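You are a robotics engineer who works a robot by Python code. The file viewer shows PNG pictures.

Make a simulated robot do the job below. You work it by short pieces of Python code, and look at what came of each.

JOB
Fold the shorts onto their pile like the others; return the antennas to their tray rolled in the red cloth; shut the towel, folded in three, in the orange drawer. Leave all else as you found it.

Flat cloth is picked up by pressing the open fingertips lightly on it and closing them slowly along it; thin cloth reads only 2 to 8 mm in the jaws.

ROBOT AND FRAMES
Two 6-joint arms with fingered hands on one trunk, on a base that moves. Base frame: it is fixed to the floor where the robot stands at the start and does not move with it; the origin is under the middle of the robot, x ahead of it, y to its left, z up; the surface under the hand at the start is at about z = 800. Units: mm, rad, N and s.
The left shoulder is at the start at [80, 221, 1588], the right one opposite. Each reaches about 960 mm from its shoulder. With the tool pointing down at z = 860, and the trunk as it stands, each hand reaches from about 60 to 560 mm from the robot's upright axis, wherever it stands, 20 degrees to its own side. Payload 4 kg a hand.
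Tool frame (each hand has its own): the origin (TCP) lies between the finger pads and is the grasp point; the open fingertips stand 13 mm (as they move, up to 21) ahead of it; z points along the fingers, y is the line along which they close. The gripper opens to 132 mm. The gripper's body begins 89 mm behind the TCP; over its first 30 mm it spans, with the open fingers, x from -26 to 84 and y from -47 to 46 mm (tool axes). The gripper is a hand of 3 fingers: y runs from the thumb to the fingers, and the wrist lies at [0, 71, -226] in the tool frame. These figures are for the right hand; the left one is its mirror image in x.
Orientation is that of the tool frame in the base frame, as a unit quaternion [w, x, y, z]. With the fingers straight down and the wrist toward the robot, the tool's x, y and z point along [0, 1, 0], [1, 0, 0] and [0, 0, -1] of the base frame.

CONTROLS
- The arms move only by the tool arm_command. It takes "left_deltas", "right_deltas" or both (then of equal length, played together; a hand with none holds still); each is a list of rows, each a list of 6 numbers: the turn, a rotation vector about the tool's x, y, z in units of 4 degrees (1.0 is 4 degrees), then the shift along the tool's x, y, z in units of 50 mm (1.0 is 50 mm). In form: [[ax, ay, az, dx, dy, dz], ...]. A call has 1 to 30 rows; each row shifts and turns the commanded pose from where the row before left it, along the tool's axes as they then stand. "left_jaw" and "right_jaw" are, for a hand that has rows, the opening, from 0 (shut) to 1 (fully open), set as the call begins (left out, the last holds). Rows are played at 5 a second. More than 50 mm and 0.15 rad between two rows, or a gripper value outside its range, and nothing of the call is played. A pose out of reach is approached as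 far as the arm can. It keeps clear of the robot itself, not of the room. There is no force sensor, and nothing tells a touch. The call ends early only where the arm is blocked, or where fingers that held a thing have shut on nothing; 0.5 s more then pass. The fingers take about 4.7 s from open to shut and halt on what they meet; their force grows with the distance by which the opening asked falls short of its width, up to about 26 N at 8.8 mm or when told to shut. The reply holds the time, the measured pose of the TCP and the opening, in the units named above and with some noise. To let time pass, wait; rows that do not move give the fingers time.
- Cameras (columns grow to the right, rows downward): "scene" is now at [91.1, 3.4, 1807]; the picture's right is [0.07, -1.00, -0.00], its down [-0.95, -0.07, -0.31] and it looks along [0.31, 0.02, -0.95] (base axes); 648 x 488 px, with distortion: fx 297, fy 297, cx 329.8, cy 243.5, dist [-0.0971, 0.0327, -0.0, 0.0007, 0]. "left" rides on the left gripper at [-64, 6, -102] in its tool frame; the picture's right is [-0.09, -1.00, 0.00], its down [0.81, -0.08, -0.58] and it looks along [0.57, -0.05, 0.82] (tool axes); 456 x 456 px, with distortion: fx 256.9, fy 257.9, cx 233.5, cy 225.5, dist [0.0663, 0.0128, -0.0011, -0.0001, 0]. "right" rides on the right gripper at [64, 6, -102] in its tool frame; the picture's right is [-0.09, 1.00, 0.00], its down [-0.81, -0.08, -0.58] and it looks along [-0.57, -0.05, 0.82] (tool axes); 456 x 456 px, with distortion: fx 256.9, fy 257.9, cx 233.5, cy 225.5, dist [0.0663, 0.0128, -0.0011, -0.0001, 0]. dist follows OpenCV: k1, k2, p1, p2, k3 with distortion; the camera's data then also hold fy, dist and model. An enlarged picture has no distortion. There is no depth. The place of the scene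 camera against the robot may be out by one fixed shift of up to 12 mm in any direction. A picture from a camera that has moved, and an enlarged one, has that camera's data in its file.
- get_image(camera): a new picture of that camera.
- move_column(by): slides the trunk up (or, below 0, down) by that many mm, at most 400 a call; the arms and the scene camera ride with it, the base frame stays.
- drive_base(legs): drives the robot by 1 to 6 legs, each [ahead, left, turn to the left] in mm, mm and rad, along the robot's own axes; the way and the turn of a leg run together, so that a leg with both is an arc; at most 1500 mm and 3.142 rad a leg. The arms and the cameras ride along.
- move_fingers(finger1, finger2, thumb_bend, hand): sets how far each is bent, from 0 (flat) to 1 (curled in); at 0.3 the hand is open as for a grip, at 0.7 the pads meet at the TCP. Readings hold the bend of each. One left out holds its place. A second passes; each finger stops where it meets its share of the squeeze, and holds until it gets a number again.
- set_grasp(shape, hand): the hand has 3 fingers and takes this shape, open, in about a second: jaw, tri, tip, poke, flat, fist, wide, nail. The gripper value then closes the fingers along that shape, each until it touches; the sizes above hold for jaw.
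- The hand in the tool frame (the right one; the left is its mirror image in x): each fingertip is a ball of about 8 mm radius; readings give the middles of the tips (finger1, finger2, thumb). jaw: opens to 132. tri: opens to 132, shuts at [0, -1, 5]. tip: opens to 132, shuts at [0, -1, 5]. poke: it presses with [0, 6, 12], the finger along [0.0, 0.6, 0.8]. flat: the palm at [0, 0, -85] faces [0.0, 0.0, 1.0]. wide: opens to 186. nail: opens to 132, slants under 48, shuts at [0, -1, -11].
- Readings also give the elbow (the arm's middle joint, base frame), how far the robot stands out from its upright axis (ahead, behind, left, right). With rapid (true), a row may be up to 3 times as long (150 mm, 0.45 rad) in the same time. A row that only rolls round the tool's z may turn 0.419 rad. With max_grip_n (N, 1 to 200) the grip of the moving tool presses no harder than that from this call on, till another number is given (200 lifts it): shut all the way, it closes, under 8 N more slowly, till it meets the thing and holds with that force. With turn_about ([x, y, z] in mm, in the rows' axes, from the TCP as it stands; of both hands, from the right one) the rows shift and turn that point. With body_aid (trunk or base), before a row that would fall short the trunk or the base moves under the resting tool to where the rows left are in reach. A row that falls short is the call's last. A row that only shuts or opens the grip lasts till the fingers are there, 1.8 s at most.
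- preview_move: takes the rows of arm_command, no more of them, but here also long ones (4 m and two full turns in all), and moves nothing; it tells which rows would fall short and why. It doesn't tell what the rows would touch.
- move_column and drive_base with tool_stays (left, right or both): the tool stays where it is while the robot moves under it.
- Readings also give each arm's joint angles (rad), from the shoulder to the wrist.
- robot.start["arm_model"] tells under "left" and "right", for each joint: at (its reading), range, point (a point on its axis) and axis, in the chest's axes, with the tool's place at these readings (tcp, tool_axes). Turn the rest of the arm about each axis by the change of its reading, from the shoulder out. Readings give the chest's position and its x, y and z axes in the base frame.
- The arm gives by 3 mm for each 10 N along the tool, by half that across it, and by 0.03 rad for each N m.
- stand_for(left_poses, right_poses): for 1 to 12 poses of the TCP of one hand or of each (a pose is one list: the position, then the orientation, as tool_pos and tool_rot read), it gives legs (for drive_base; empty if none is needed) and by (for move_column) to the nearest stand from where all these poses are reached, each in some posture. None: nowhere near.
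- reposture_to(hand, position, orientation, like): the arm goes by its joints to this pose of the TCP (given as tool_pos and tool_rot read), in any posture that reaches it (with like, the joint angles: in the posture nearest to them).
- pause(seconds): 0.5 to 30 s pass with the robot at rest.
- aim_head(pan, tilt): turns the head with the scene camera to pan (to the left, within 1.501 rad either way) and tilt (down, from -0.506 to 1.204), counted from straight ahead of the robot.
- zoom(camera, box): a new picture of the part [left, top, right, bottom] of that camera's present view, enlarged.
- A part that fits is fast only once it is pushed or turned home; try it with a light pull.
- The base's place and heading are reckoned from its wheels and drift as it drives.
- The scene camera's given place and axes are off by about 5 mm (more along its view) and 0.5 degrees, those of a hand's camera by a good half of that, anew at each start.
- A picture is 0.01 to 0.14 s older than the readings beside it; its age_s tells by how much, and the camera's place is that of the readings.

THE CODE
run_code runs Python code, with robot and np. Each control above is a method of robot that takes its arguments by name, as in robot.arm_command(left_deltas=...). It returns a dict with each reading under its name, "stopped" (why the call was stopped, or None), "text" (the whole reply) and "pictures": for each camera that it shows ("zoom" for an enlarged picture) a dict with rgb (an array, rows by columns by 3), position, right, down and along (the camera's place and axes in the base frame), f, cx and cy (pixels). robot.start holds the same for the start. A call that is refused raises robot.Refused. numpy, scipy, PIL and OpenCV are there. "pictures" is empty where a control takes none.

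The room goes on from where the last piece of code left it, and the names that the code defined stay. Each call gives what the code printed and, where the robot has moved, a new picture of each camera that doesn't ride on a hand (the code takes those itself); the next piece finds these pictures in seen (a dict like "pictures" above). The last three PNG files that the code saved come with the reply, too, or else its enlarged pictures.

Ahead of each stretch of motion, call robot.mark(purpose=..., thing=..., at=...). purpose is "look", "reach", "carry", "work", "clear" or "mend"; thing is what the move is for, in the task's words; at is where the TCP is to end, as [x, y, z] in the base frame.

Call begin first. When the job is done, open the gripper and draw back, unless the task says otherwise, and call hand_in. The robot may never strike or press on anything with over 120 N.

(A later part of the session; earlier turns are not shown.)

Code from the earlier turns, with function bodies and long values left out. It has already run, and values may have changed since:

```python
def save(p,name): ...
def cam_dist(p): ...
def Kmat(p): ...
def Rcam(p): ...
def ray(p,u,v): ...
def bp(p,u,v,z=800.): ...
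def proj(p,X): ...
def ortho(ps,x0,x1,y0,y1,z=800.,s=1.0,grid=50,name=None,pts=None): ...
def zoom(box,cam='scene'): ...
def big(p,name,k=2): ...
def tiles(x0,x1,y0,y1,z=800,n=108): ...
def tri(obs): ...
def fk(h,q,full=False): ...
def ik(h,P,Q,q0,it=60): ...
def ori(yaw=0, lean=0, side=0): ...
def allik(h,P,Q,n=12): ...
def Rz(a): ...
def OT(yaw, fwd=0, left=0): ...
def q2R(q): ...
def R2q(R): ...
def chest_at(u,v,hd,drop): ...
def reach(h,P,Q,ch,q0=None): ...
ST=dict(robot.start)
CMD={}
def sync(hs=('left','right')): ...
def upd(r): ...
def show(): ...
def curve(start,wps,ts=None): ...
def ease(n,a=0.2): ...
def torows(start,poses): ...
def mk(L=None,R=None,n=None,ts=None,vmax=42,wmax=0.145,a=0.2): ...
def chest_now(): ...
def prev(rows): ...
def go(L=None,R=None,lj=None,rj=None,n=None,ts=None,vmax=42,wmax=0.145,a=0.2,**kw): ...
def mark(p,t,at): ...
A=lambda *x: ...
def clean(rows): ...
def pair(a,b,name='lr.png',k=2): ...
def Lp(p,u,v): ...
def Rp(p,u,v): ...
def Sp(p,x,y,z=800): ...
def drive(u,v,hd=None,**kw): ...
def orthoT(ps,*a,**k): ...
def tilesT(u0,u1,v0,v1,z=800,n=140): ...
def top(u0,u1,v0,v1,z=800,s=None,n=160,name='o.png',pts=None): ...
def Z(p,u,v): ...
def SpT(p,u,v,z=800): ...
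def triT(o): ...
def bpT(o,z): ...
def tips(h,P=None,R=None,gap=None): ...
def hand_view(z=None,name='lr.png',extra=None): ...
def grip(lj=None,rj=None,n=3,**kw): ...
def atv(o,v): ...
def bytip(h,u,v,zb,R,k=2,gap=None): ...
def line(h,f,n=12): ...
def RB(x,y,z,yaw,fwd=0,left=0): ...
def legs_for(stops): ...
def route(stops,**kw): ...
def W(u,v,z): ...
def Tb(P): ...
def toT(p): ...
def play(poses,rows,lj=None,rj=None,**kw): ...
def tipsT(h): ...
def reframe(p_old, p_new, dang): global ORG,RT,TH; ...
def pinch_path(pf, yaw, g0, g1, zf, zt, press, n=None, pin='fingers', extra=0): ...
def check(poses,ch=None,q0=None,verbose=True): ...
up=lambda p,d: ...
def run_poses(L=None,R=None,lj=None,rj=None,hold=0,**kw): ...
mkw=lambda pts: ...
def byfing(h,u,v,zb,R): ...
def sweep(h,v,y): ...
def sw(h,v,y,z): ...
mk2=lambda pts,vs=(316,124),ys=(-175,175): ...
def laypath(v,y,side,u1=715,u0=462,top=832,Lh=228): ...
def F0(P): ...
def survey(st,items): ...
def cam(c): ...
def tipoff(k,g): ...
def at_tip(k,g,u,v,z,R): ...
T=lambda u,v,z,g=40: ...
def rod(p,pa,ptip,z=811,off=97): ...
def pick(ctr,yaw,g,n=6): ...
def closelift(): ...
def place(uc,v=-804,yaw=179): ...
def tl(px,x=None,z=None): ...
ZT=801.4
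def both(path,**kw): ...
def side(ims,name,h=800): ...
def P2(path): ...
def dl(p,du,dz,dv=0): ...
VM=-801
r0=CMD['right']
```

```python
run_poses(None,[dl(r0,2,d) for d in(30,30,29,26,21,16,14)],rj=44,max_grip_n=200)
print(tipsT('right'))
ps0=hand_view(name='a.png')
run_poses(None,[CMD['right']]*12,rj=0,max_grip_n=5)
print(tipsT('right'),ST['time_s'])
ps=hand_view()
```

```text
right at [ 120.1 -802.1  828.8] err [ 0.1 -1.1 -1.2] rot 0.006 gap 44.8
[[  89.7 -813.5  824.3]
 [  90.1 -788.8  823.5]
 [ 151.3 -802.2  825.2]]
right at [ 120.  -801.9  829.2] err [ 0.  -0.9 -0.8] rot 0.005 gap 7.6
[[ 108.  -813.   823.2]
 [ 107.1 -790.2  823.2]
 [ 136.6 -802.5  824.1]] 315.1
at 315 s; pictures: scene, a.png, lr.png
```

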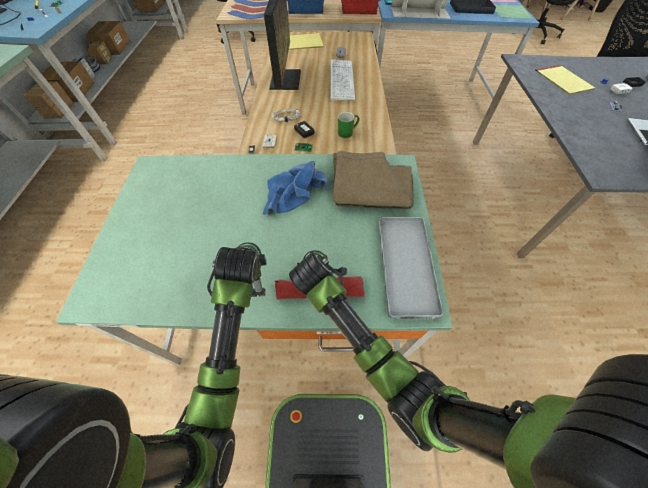

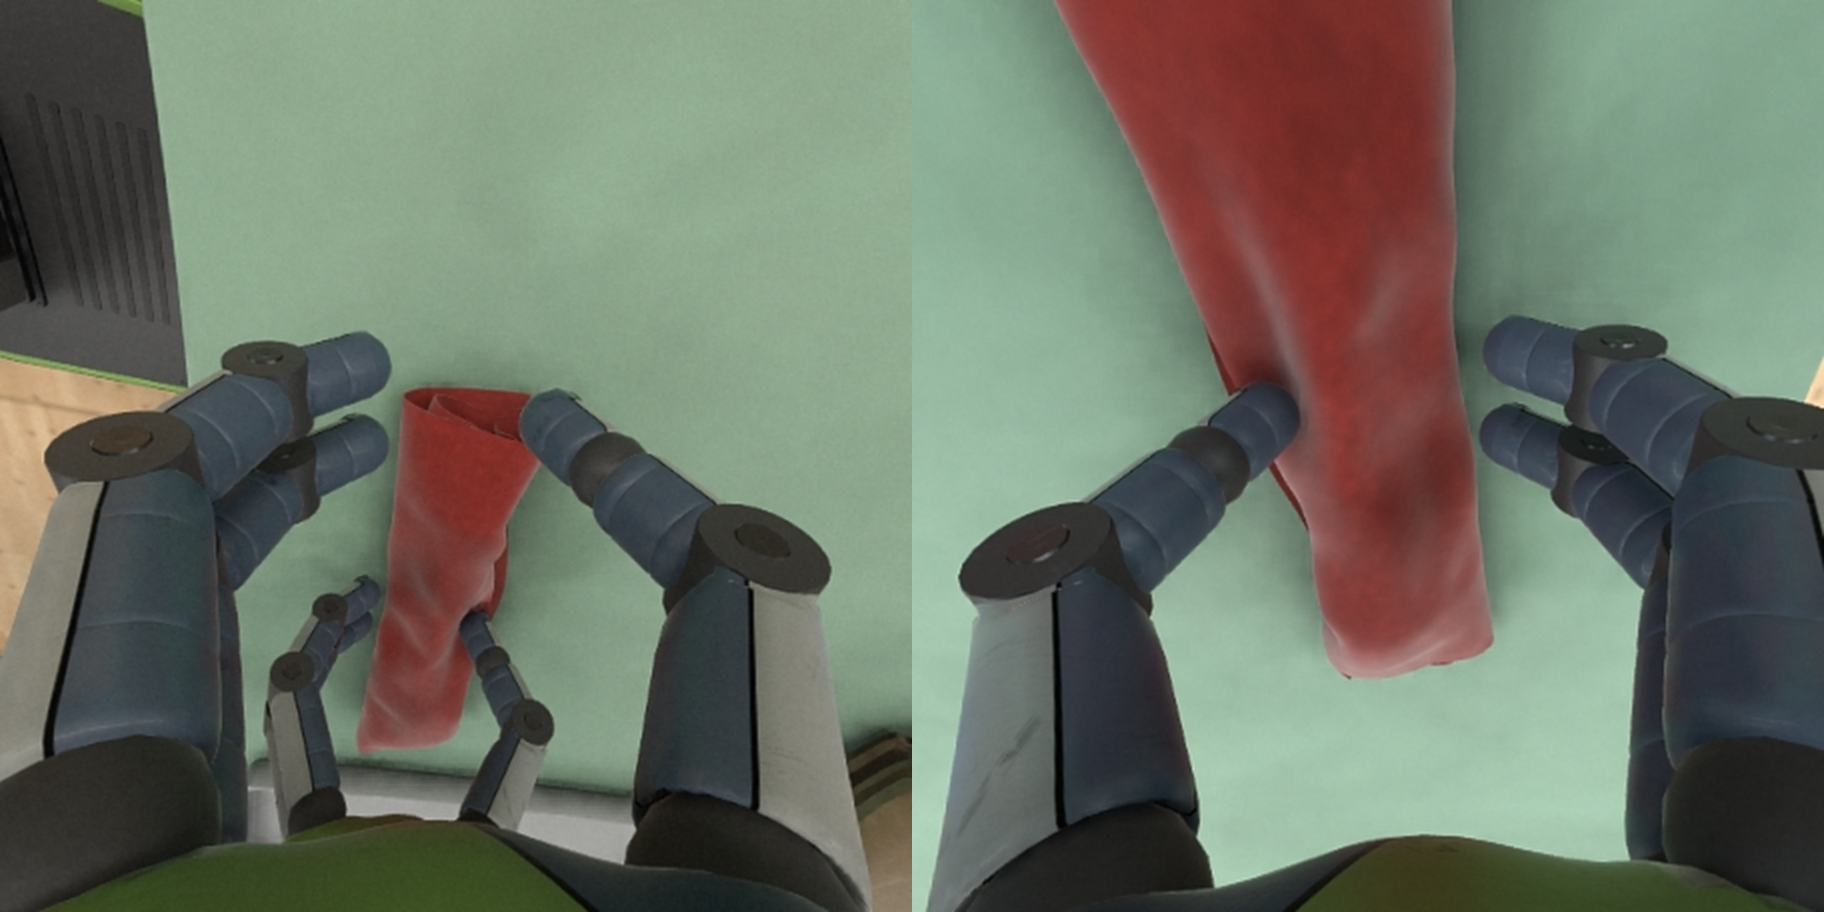

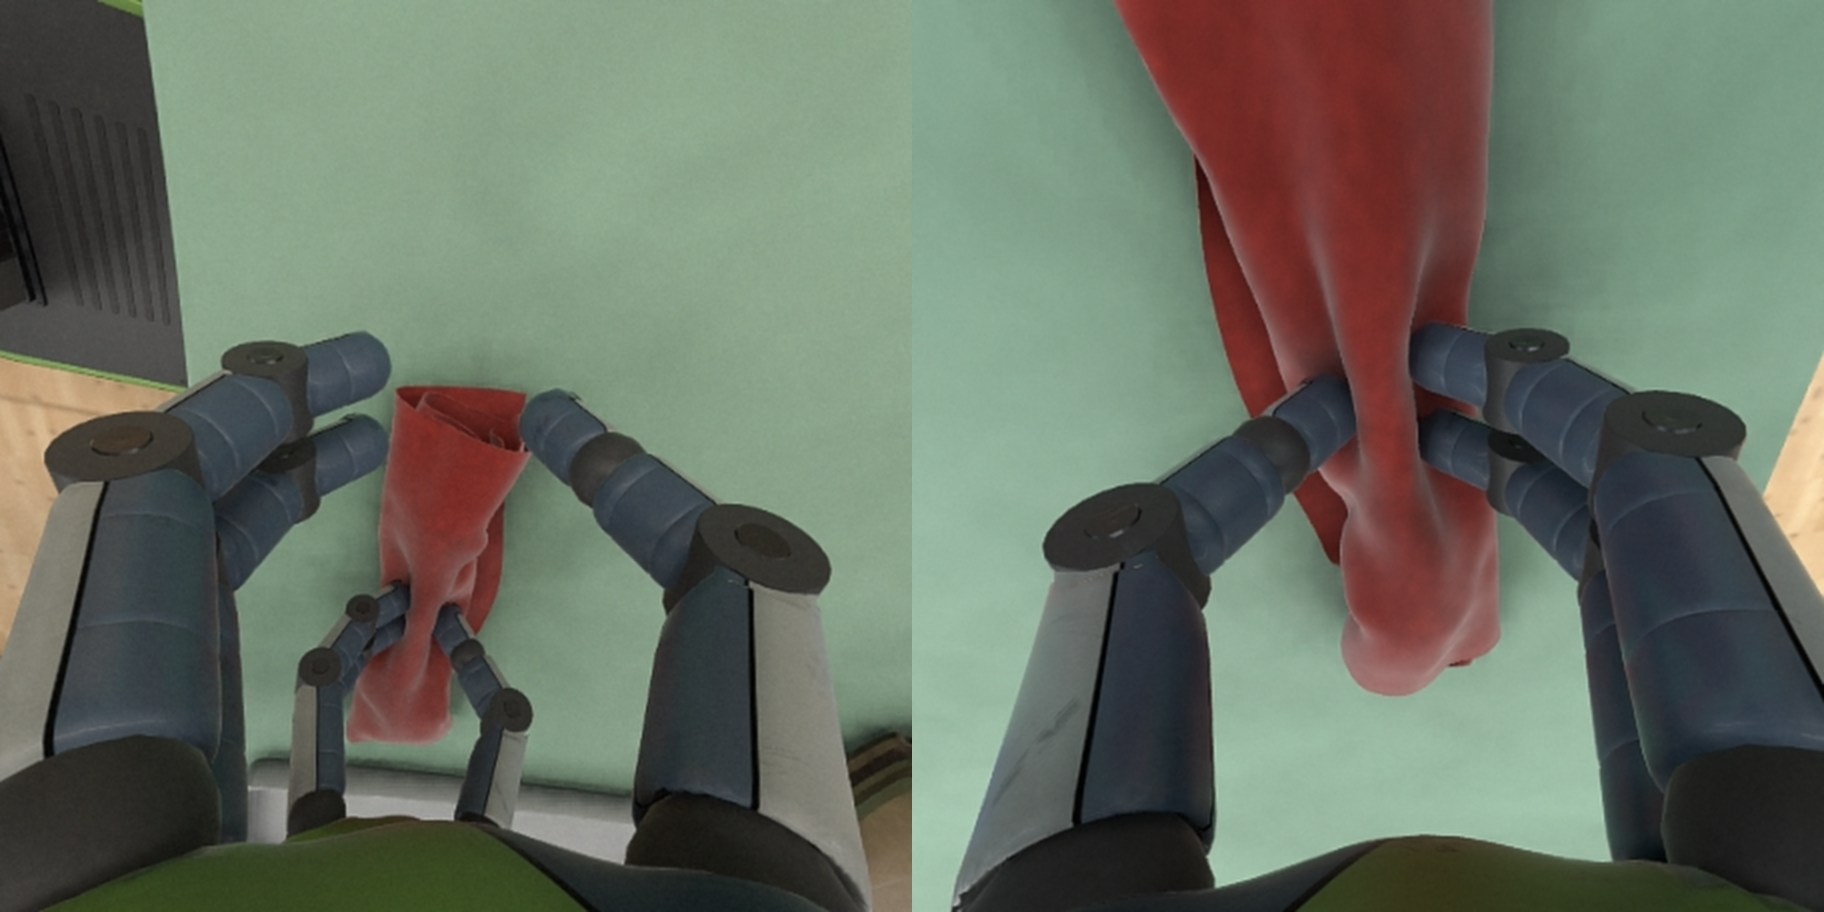

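```python
r0=CMD['right']
run_poses(None,[dl(r0,0,d) for d in(0,1,3,6,10,15,21,28,35)],rj=0,max_grip_n=8)
print(tipsT('right'),ST['time_s'])
ps=hand_view()
big(zoom([160,180,290,420],'left'),'a.png',2)
```

```text
right at [ 120.2 -802.6  864. ] err [ 0.2 -1.6 -1. ] rot 0.006 gap 8.1
[[ 109.  -814.3  858.5]
 [ 107.2 -790.9  857.9]
 [ 136.8 -803.2  858.9]] 317.6
at 319 s; pictures: scene, lr.png, a.png
```

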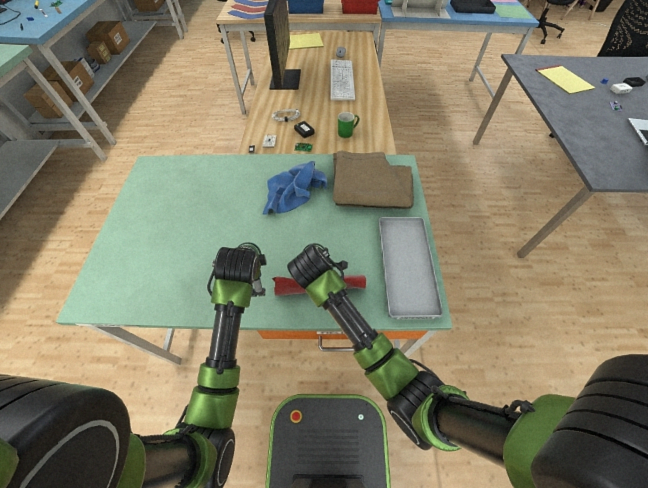

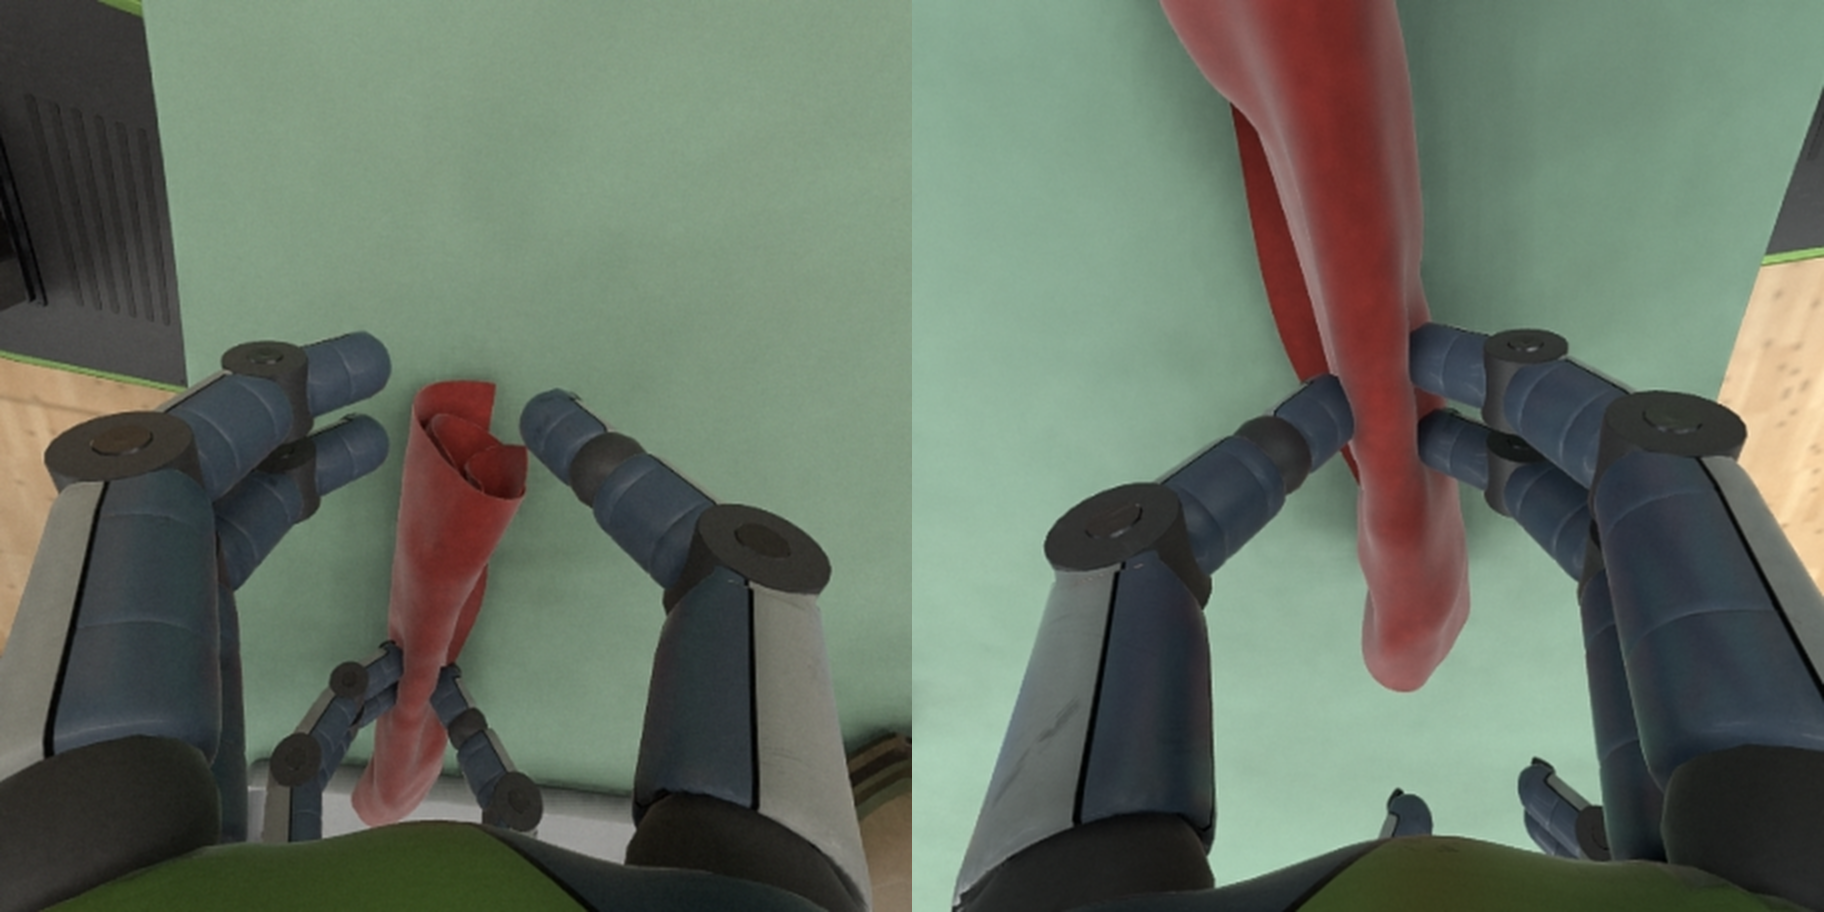

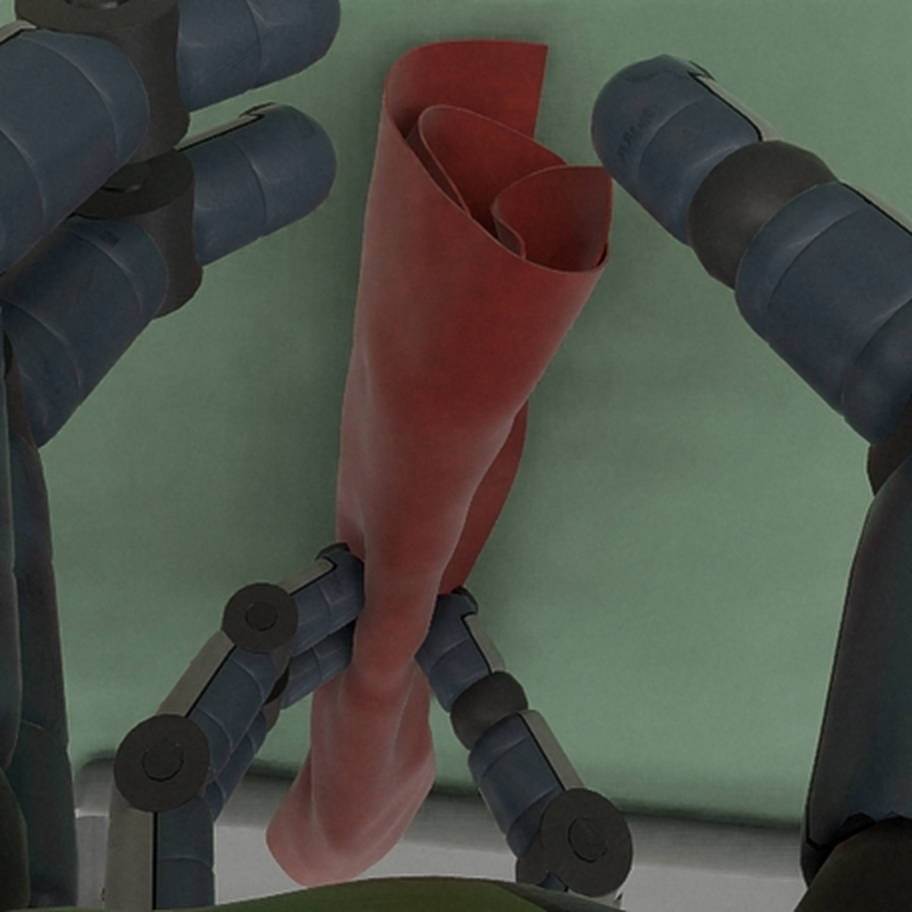

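```python
poses,rows=mk(None,[dl(r0,-8,70),dl(r0,-12,96)],vmax=15)
play(poses,rows,rj=0)
print(tipsT('right'),ST['time_s'])
ps=hand_view()
big(zoom([160,200,290,440],'left'),'a.png',2)
```

```text
right at [ 108.  -801.8  925.3] err [ 0.  -0.8 -0.7] rot 0.006 gap 8.1
[[  97.3 -813.6  920. ]
 [  95.5 -789.   920. ]
 [ 124.6 -802.5  920.2]] 320.9
at 322 s; pictures: scene, lr.png, a.png
```

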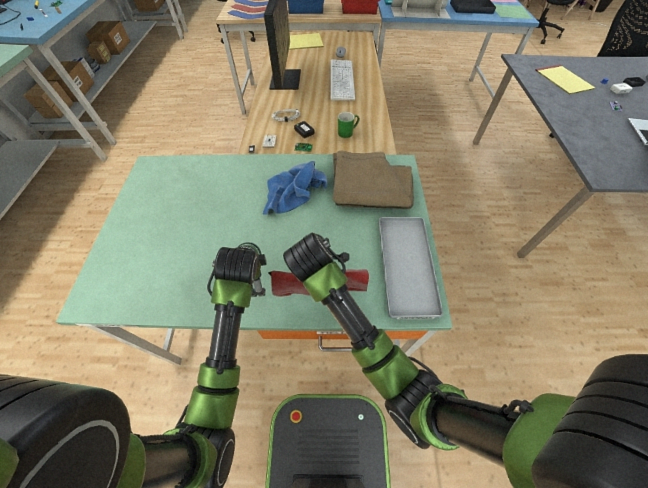

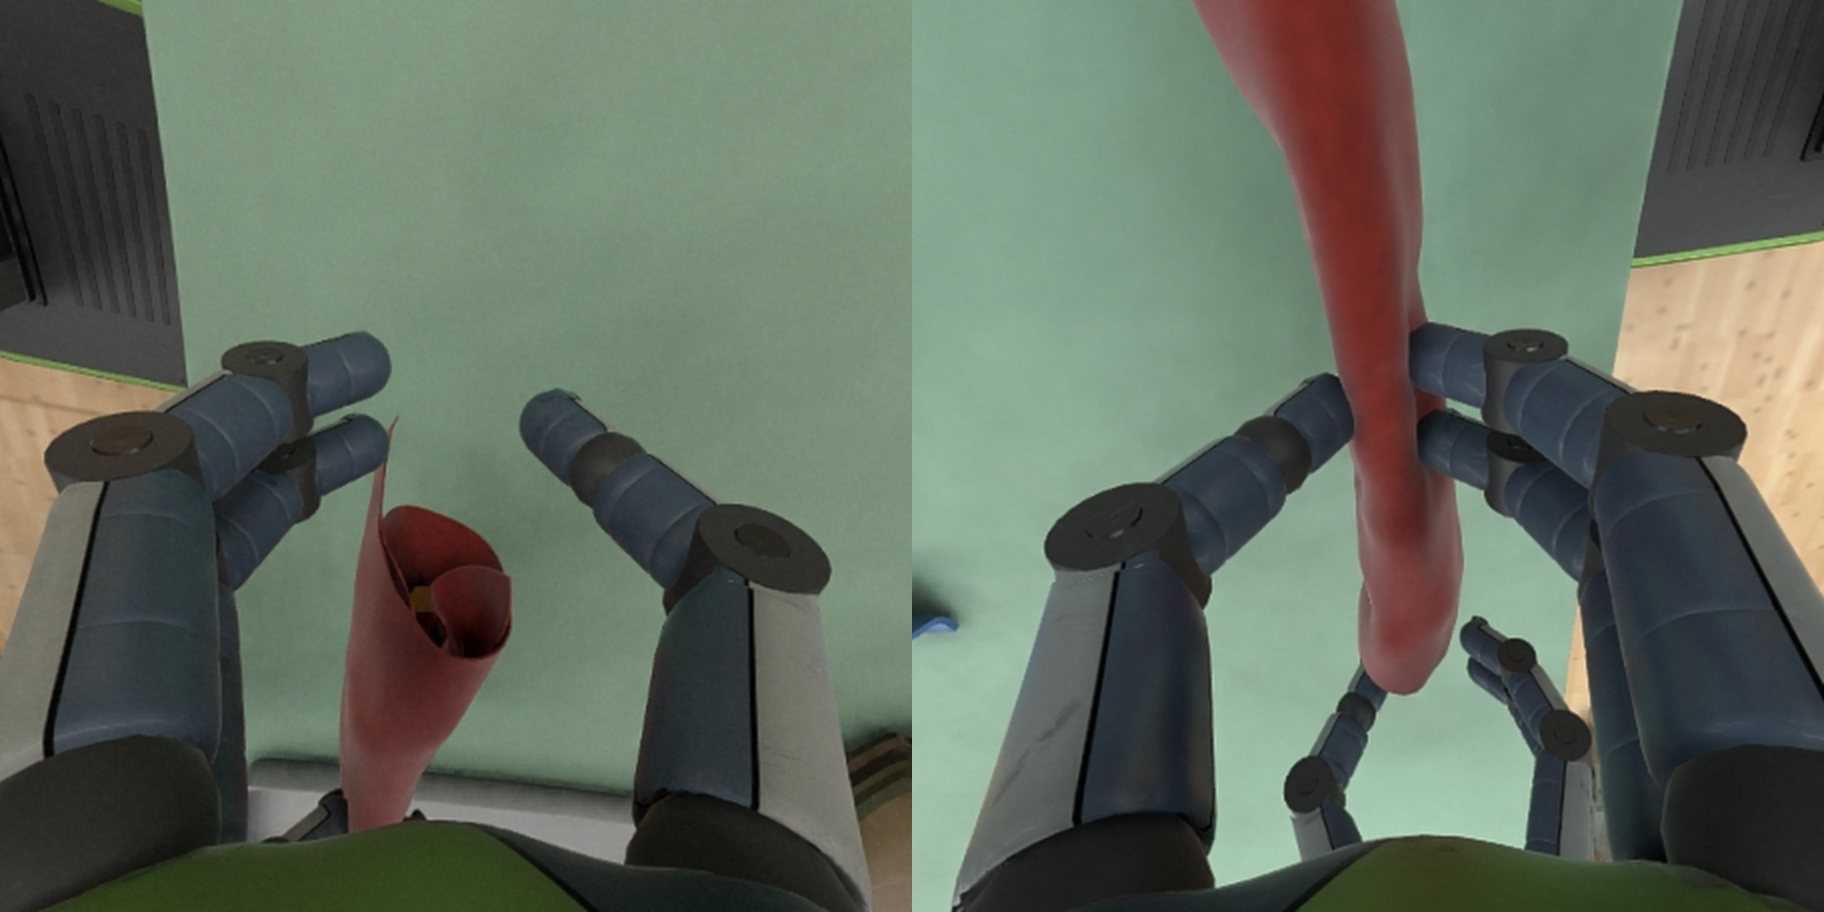

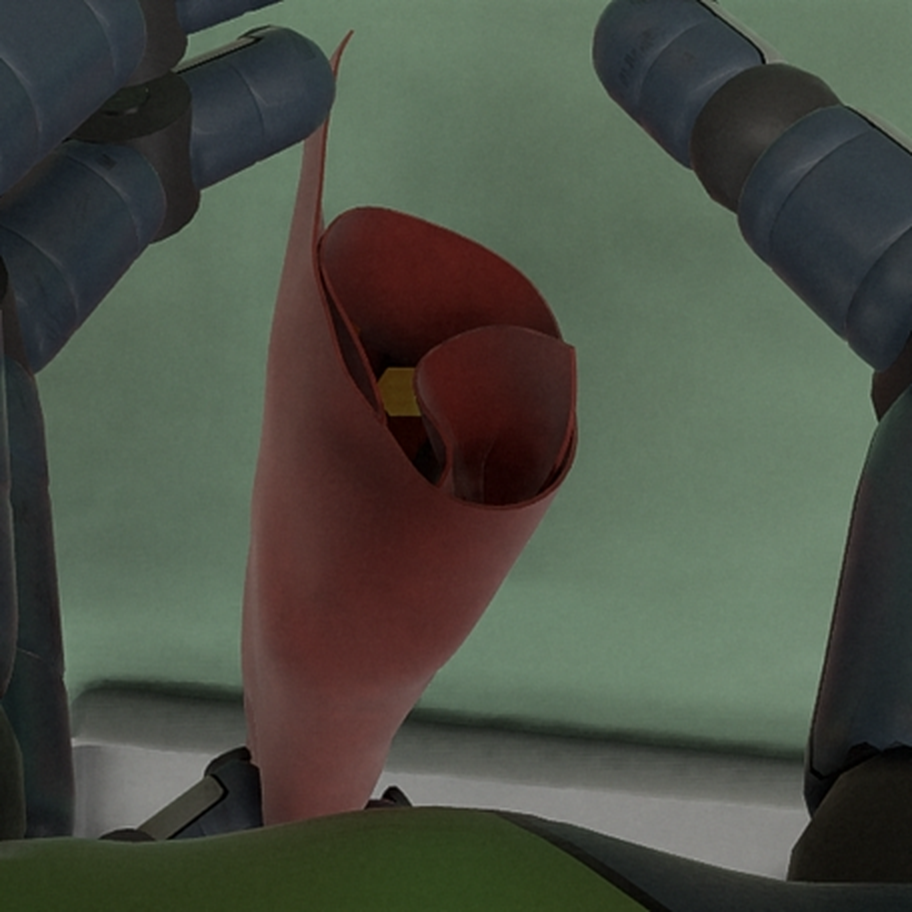

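```python
poses,rows=mk(None,[dl(r0,5,72),dl(r0,36,32),dl(r0,60,5)],vmax=20); check(poses)
play(poses,rows,rj=0)
r1=CMD['right']
run_poses(None,[dl(r1,0,d) for d in(-1,-1,0,3,12,26)],rj=40,max_grip_n=200)
VL,VR=-716,-898
Lw=[(W(85,-690,880),OT(-176)),(W(85,VL+6,858),OT(-178))]; Rw=[(W(140,-850,880),OT(178)),(W(85,VR,858),OT(178))]
poses,rows=mk(Lw,Rw,vmax=25); check(poses)
if clean(rows): play(poses,rows,lj=33,rj=33)
ps=hand_view(802)
t=top(0,300,-1000,-620,z=805,name='o.png',s=3,n=110)
```

```text
right n 7 maxerr 0.0 bad [] margins [1.2  1.28 0.74 2.43 0.61 0.5 ] step 0.08 min|j6| 1.11 joint-table 261 end [-0.58  0.25  0.    1.43 -0.42 -1.11 -2.46]
right at [ 180.  -801.7  835.2] err [-0.  -0.7  0.2] rot 0.006 gap 8.1
right at [ 179.7 -801.9  859.7] err [-0.3 -0.9 -1.3] rot 0.006 gap 40.0
left n 7 maxerr 0.1 bad [] margins [1.56 0.97 0.51 2.63 0.78 0.11] step 0.04 min|j6| 1.15 joint-table 284 end [-0.3  -0.18  0.    1.98 -0.24 -1.15 -2.78]
right n 7 maxerr 0.0 bad [] margins [1.29 1.05 0.66 2.46 0.75 0.42] step 0.10 min|j6| 1.20 joint-table 284 end [-0.5  -0.1   0.    1.91 -0.36 -1.21 -2.58]
arm-arm 164
left at [  85.3 -710.4  857.6] err [ 0.3 -0.4 -0.4] rot 0.006 gap 32.2
right at [  85.  -899.2  857. ] err [-0.  -1.2 -1. ] rot 0.005 gap 33.3
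at 328 s; pictures: scene, lr.png, o.png
```

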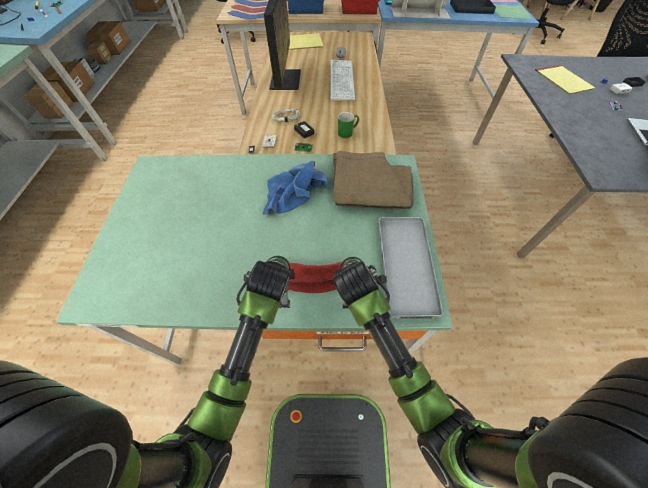

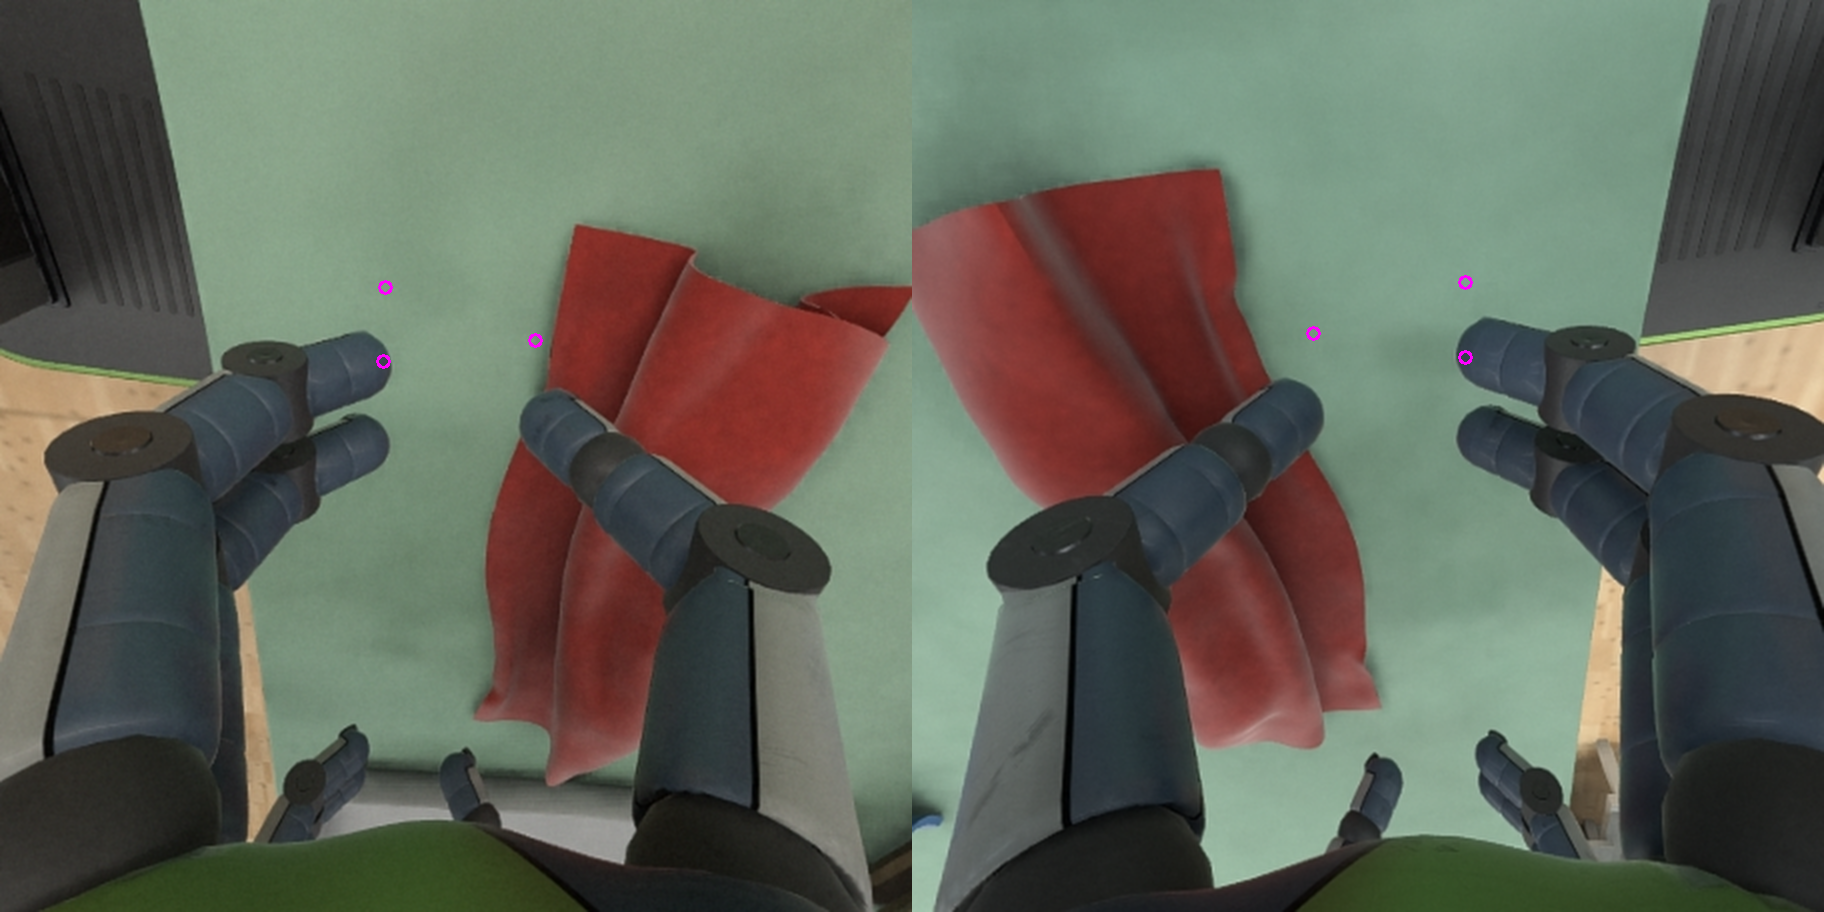

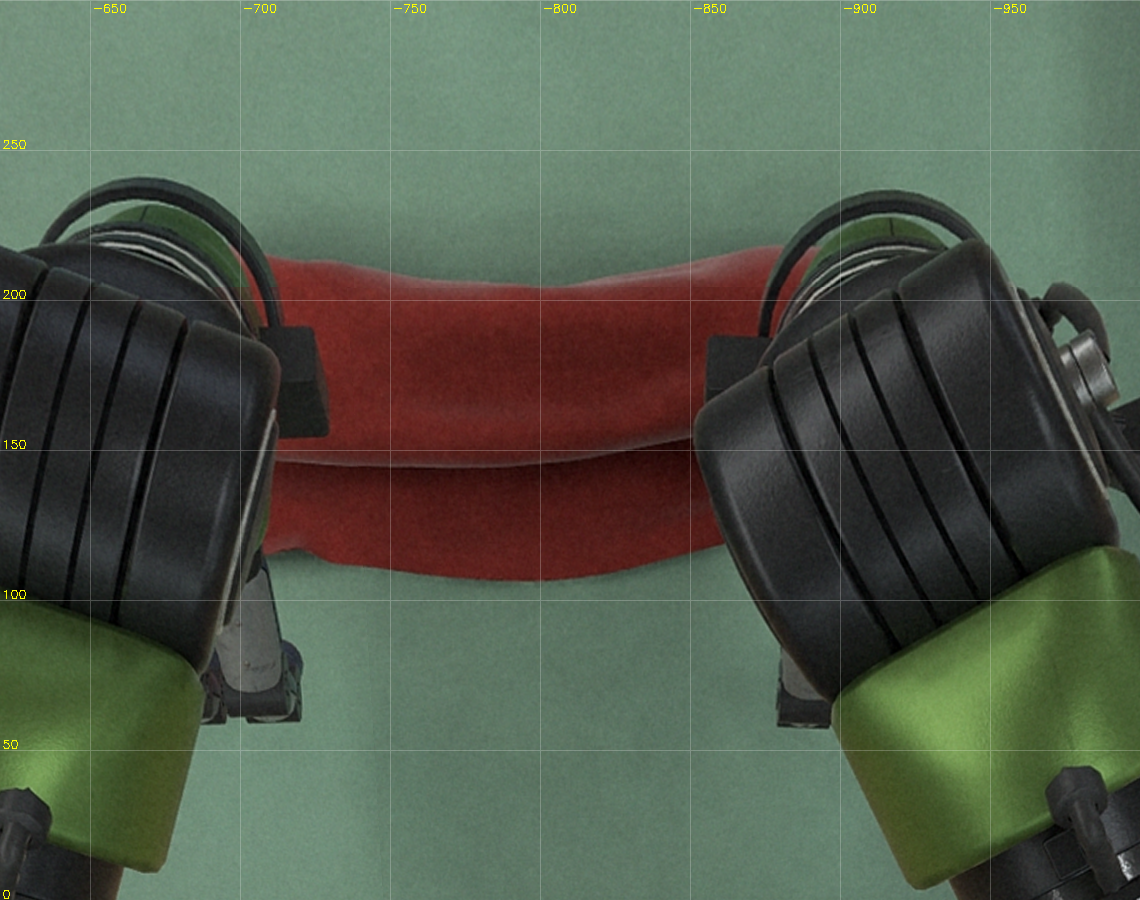

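```python
eL=bpT(Lp(ps[0],550,362),803); eR=bpT(Rp(ps[1],1258,350),803); print(eL,eR)
VL,VR=-716,-892
pl=pinch_path((eL[0]+34,VL),-178,31,0,ZT,ZT+1.5,2.5,pin='thumb'); pr=pinch_path((eR[0]+33,VR),178,31,0,ZT,ZT+1.5,2.5,pin='thumb')
mark('mend','red cloth: open the roll',pr[0][0])
go([dl(pl[0],-8,20),pl[0]],[dl(pr[0],-8,20),pr[0]],n=6)
print(tipsT('left'),tipsT('right'))
run_poses(pl[1:],pr[1:],lj=0,rj=0,hold=2)
print(tipsT('left'),tipsT('right'))
ps=hand_view()
```

```text
[ 116.3 -715.8  803. ] [ 128.7 -897.3  803. ]
left at [ 125.7 -718.   814.6] err [-0.  -1.1  2.5] rot 0.004 gap 32.8
right at [ 137.3 -892.4  814.3] err [ 0.2 -1.2  2.2] rot 0.003 gap 33.6
[[ 102.  -706.5  809. ]
 [ 101.9 -731.   809.5]
 [ 150.8 -717.1  811. ]] [[ 112.8 -903.3  809.6]
 [ 113.7 -878.6  808.8]
 [ 162.1 -893.2  811.1]]
left at [ 142.3 -717.7  815.2] err [ 1.1 -1.4  3.1] rot 0.005 gap 0.0
right at [ 153.6 -892.8  815.2] err [ 1.  -1.1  3.1] rot 0.007 gap 0.0
[[ 136.9 -706.5  809.3]
 [ 138.6 -729.5  810.2]
 [ 150.  -717.9  811.6]] [[ 149.9 -904.8  810.4]
 [ 147.7 -880.8  809.2]
 [ 159.  -892.7  811.8]]
at 333 s; pictures: scene, lr.png
```

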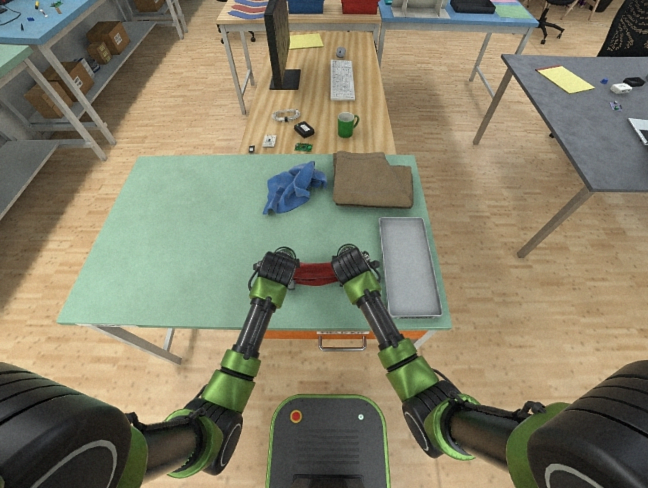

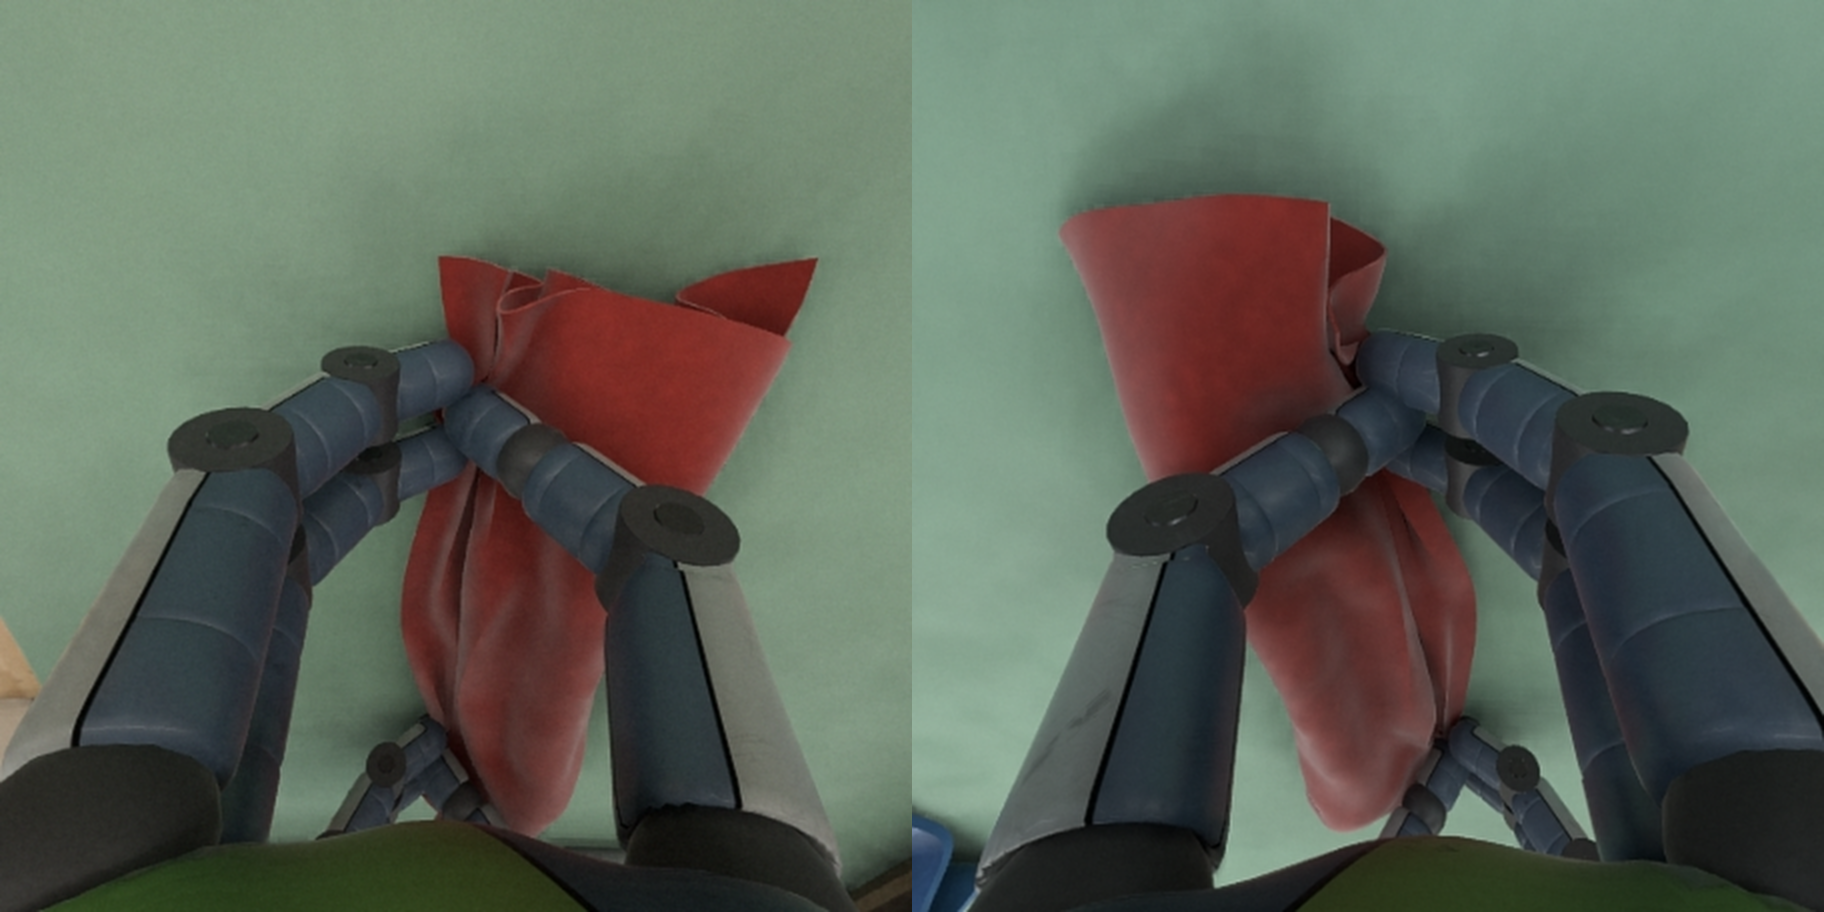

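```python
def both2(pathL,pathR,**kw):
    L=[(W(u,VL,z),OT(-178,f)) for u,z,f in pathL]; R=[(W(u,VR,z),OT(178,f)) for u,z,f in pathR]
    poses,rows=mk(L,R,**{k:kw.pop(k) for k in list(kw) if k in('n','ts','vmax','wmax','a')}); check(poses)
    if clean(rows): return play(poses,rows,**kw)
both2([(148,845,0),(190,875,0),(250,862,0)],[(158,845,0),(196,875,0),(254,862,0)],vmax=20,lj=0,rj=0)
ps=hand_view()
t=top(50,350,-1000,-620,z=810,name='o.png',s=3,n=110)
```

```text
left n 10 maxerr 0.1 bad [] margins [1.59 1.11 0.79 2.62 0.85 0.13] step 0.07 min|j6| 1.01 joint-table 244 end [-0.21  0.26  0.    1.49 -0.18 -1.07 -2.87]
right n 10 maxerr 0.1 bad [] margins [1.43 1.2  0.89 2.5  0.83 0.3 ] step 0.07 min|j6| 1.04 joint-table 243 end [-0.35  0.33  0.    1.39 -0.28 -1.08 -2.71]
arm-arm 171
left at [ 250.7 -716.6  862.2] err [ 0.7 -0.6  0.2] rot 0.005 gap 0.0
right at [ 253.7 -893.2  862. ] err [-0.3 -1.2  0. ] rot 0.004 gap 0.0
at 339 s; pictures: scene, lr.png, o.png
```

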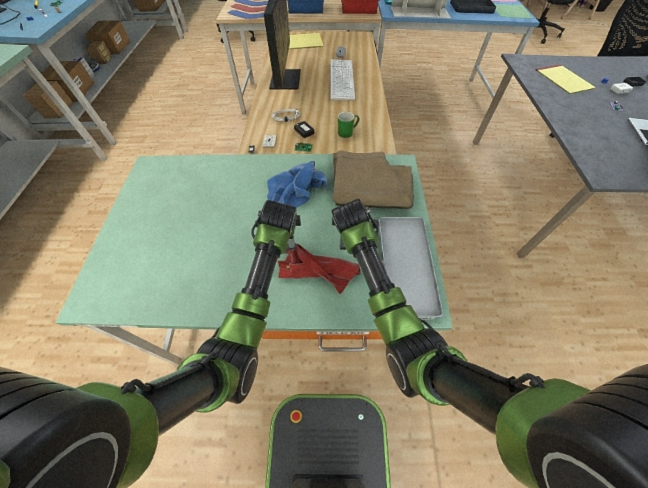

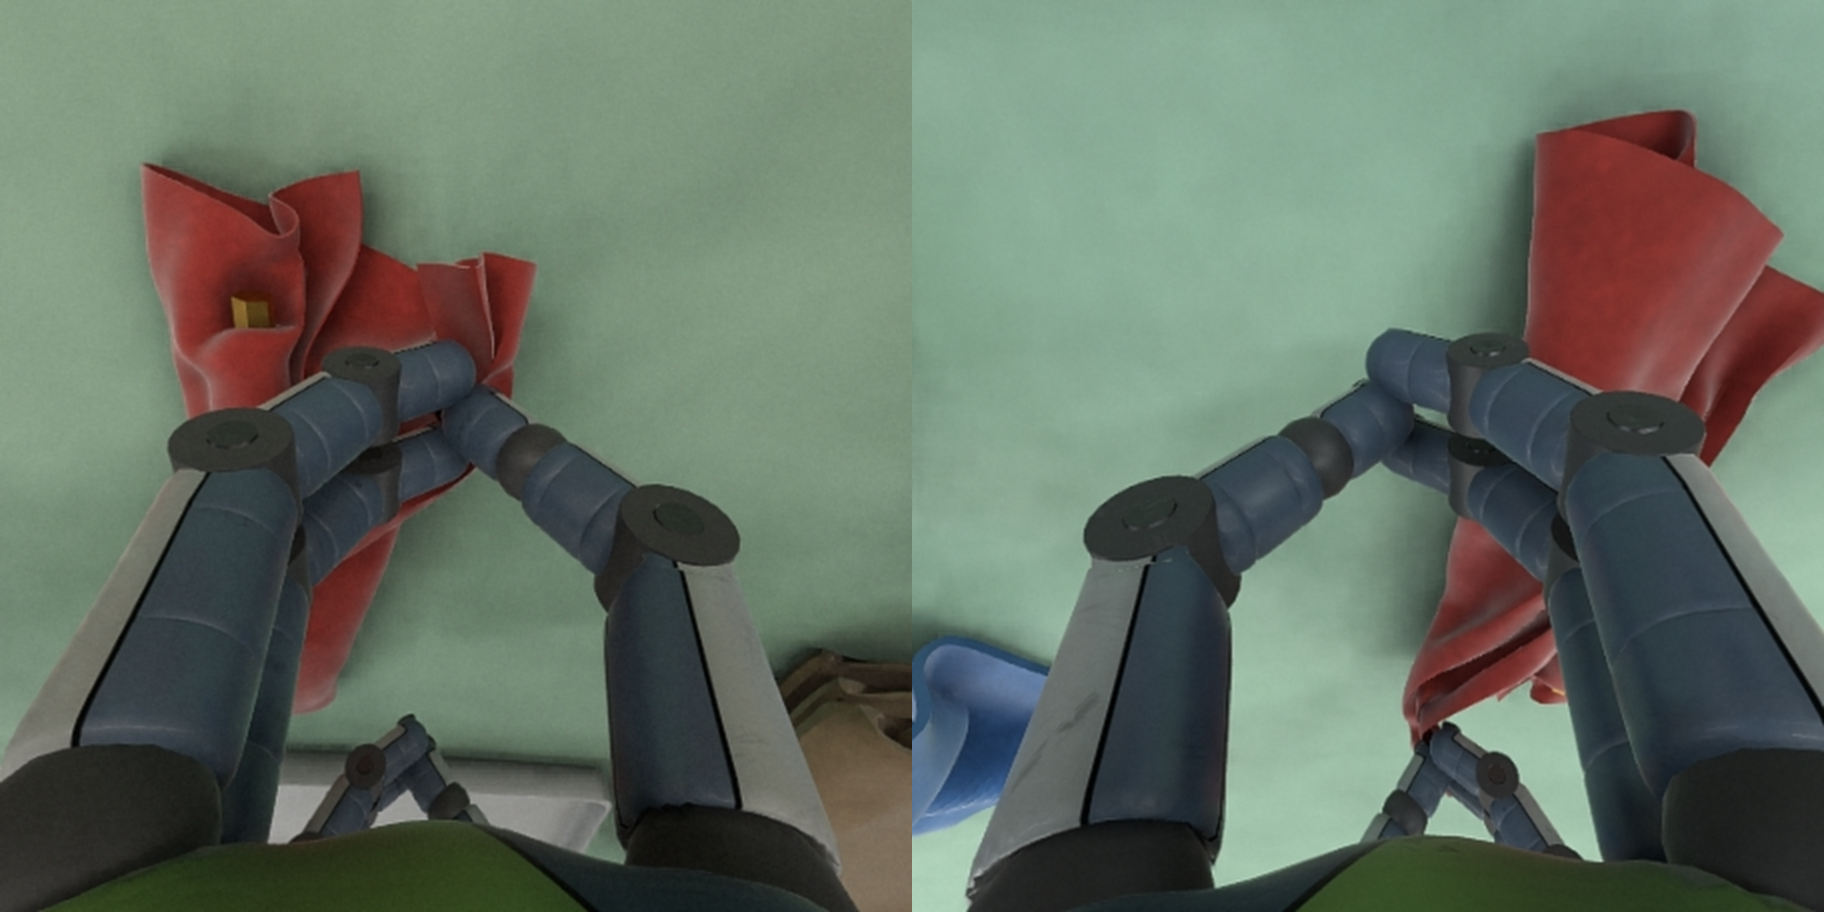

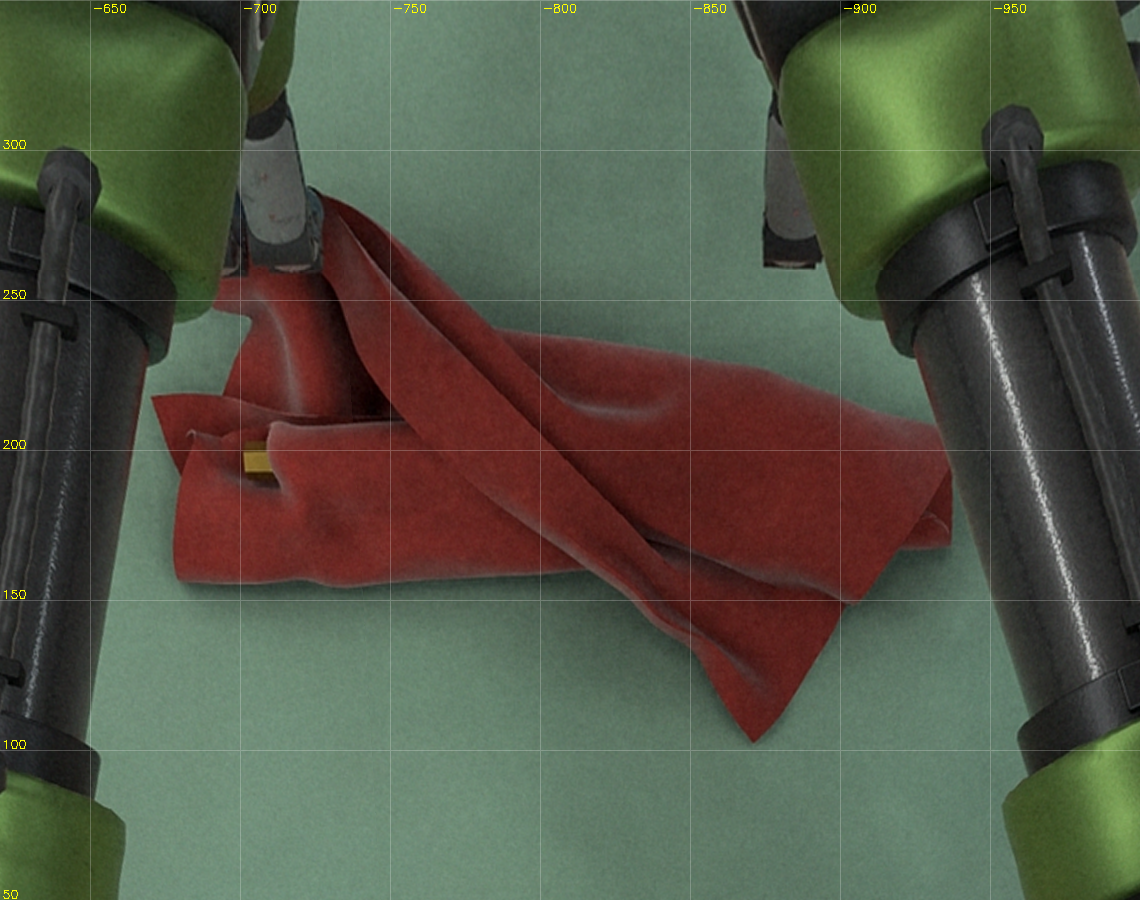

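```python
pr=pinch_path((146,-879),140,33,0,ZT,ZT+1.5,2.5,pin='thumb')
Rw=[(W(185,-880,885),OT(165)),up(pr[0],32)]
poses,rows=mk([CMD['left']],Rw,vmax=25,wmax=.12); check(poses)
poses,rows=mk(None,Rw,vmax=25,wmax=.12)
if clean(rows): play(poses,rows,rj=33)
ps=hand_view(802)
```

```text
left n 11 maxerr 0.0 bad [] margins [1.66 1.4  1.07 2.68 0.93 0.14] step 0.00 min|j6| 1.08 joint-table 288 end [-0.21  0.25  0.    1.5  -0.18 -1.08 -2.87]
right n 11 maxerr 0.1 bad [] margins [1.26 1.28 0.87 2.18 0.48 0.33] step 0.09 min|j6| 1.11 joint-table 269 end [-0.61  0.13  0.    1.6  -0.68 -1.53 -1.88]
arm-arm 119
right at [ 126.2 -863.7  843.9] err [-0.2 -1.1 -0.2] rot 0.004 gap 33.9
at 341 s; pictures: scene, lr.png
```

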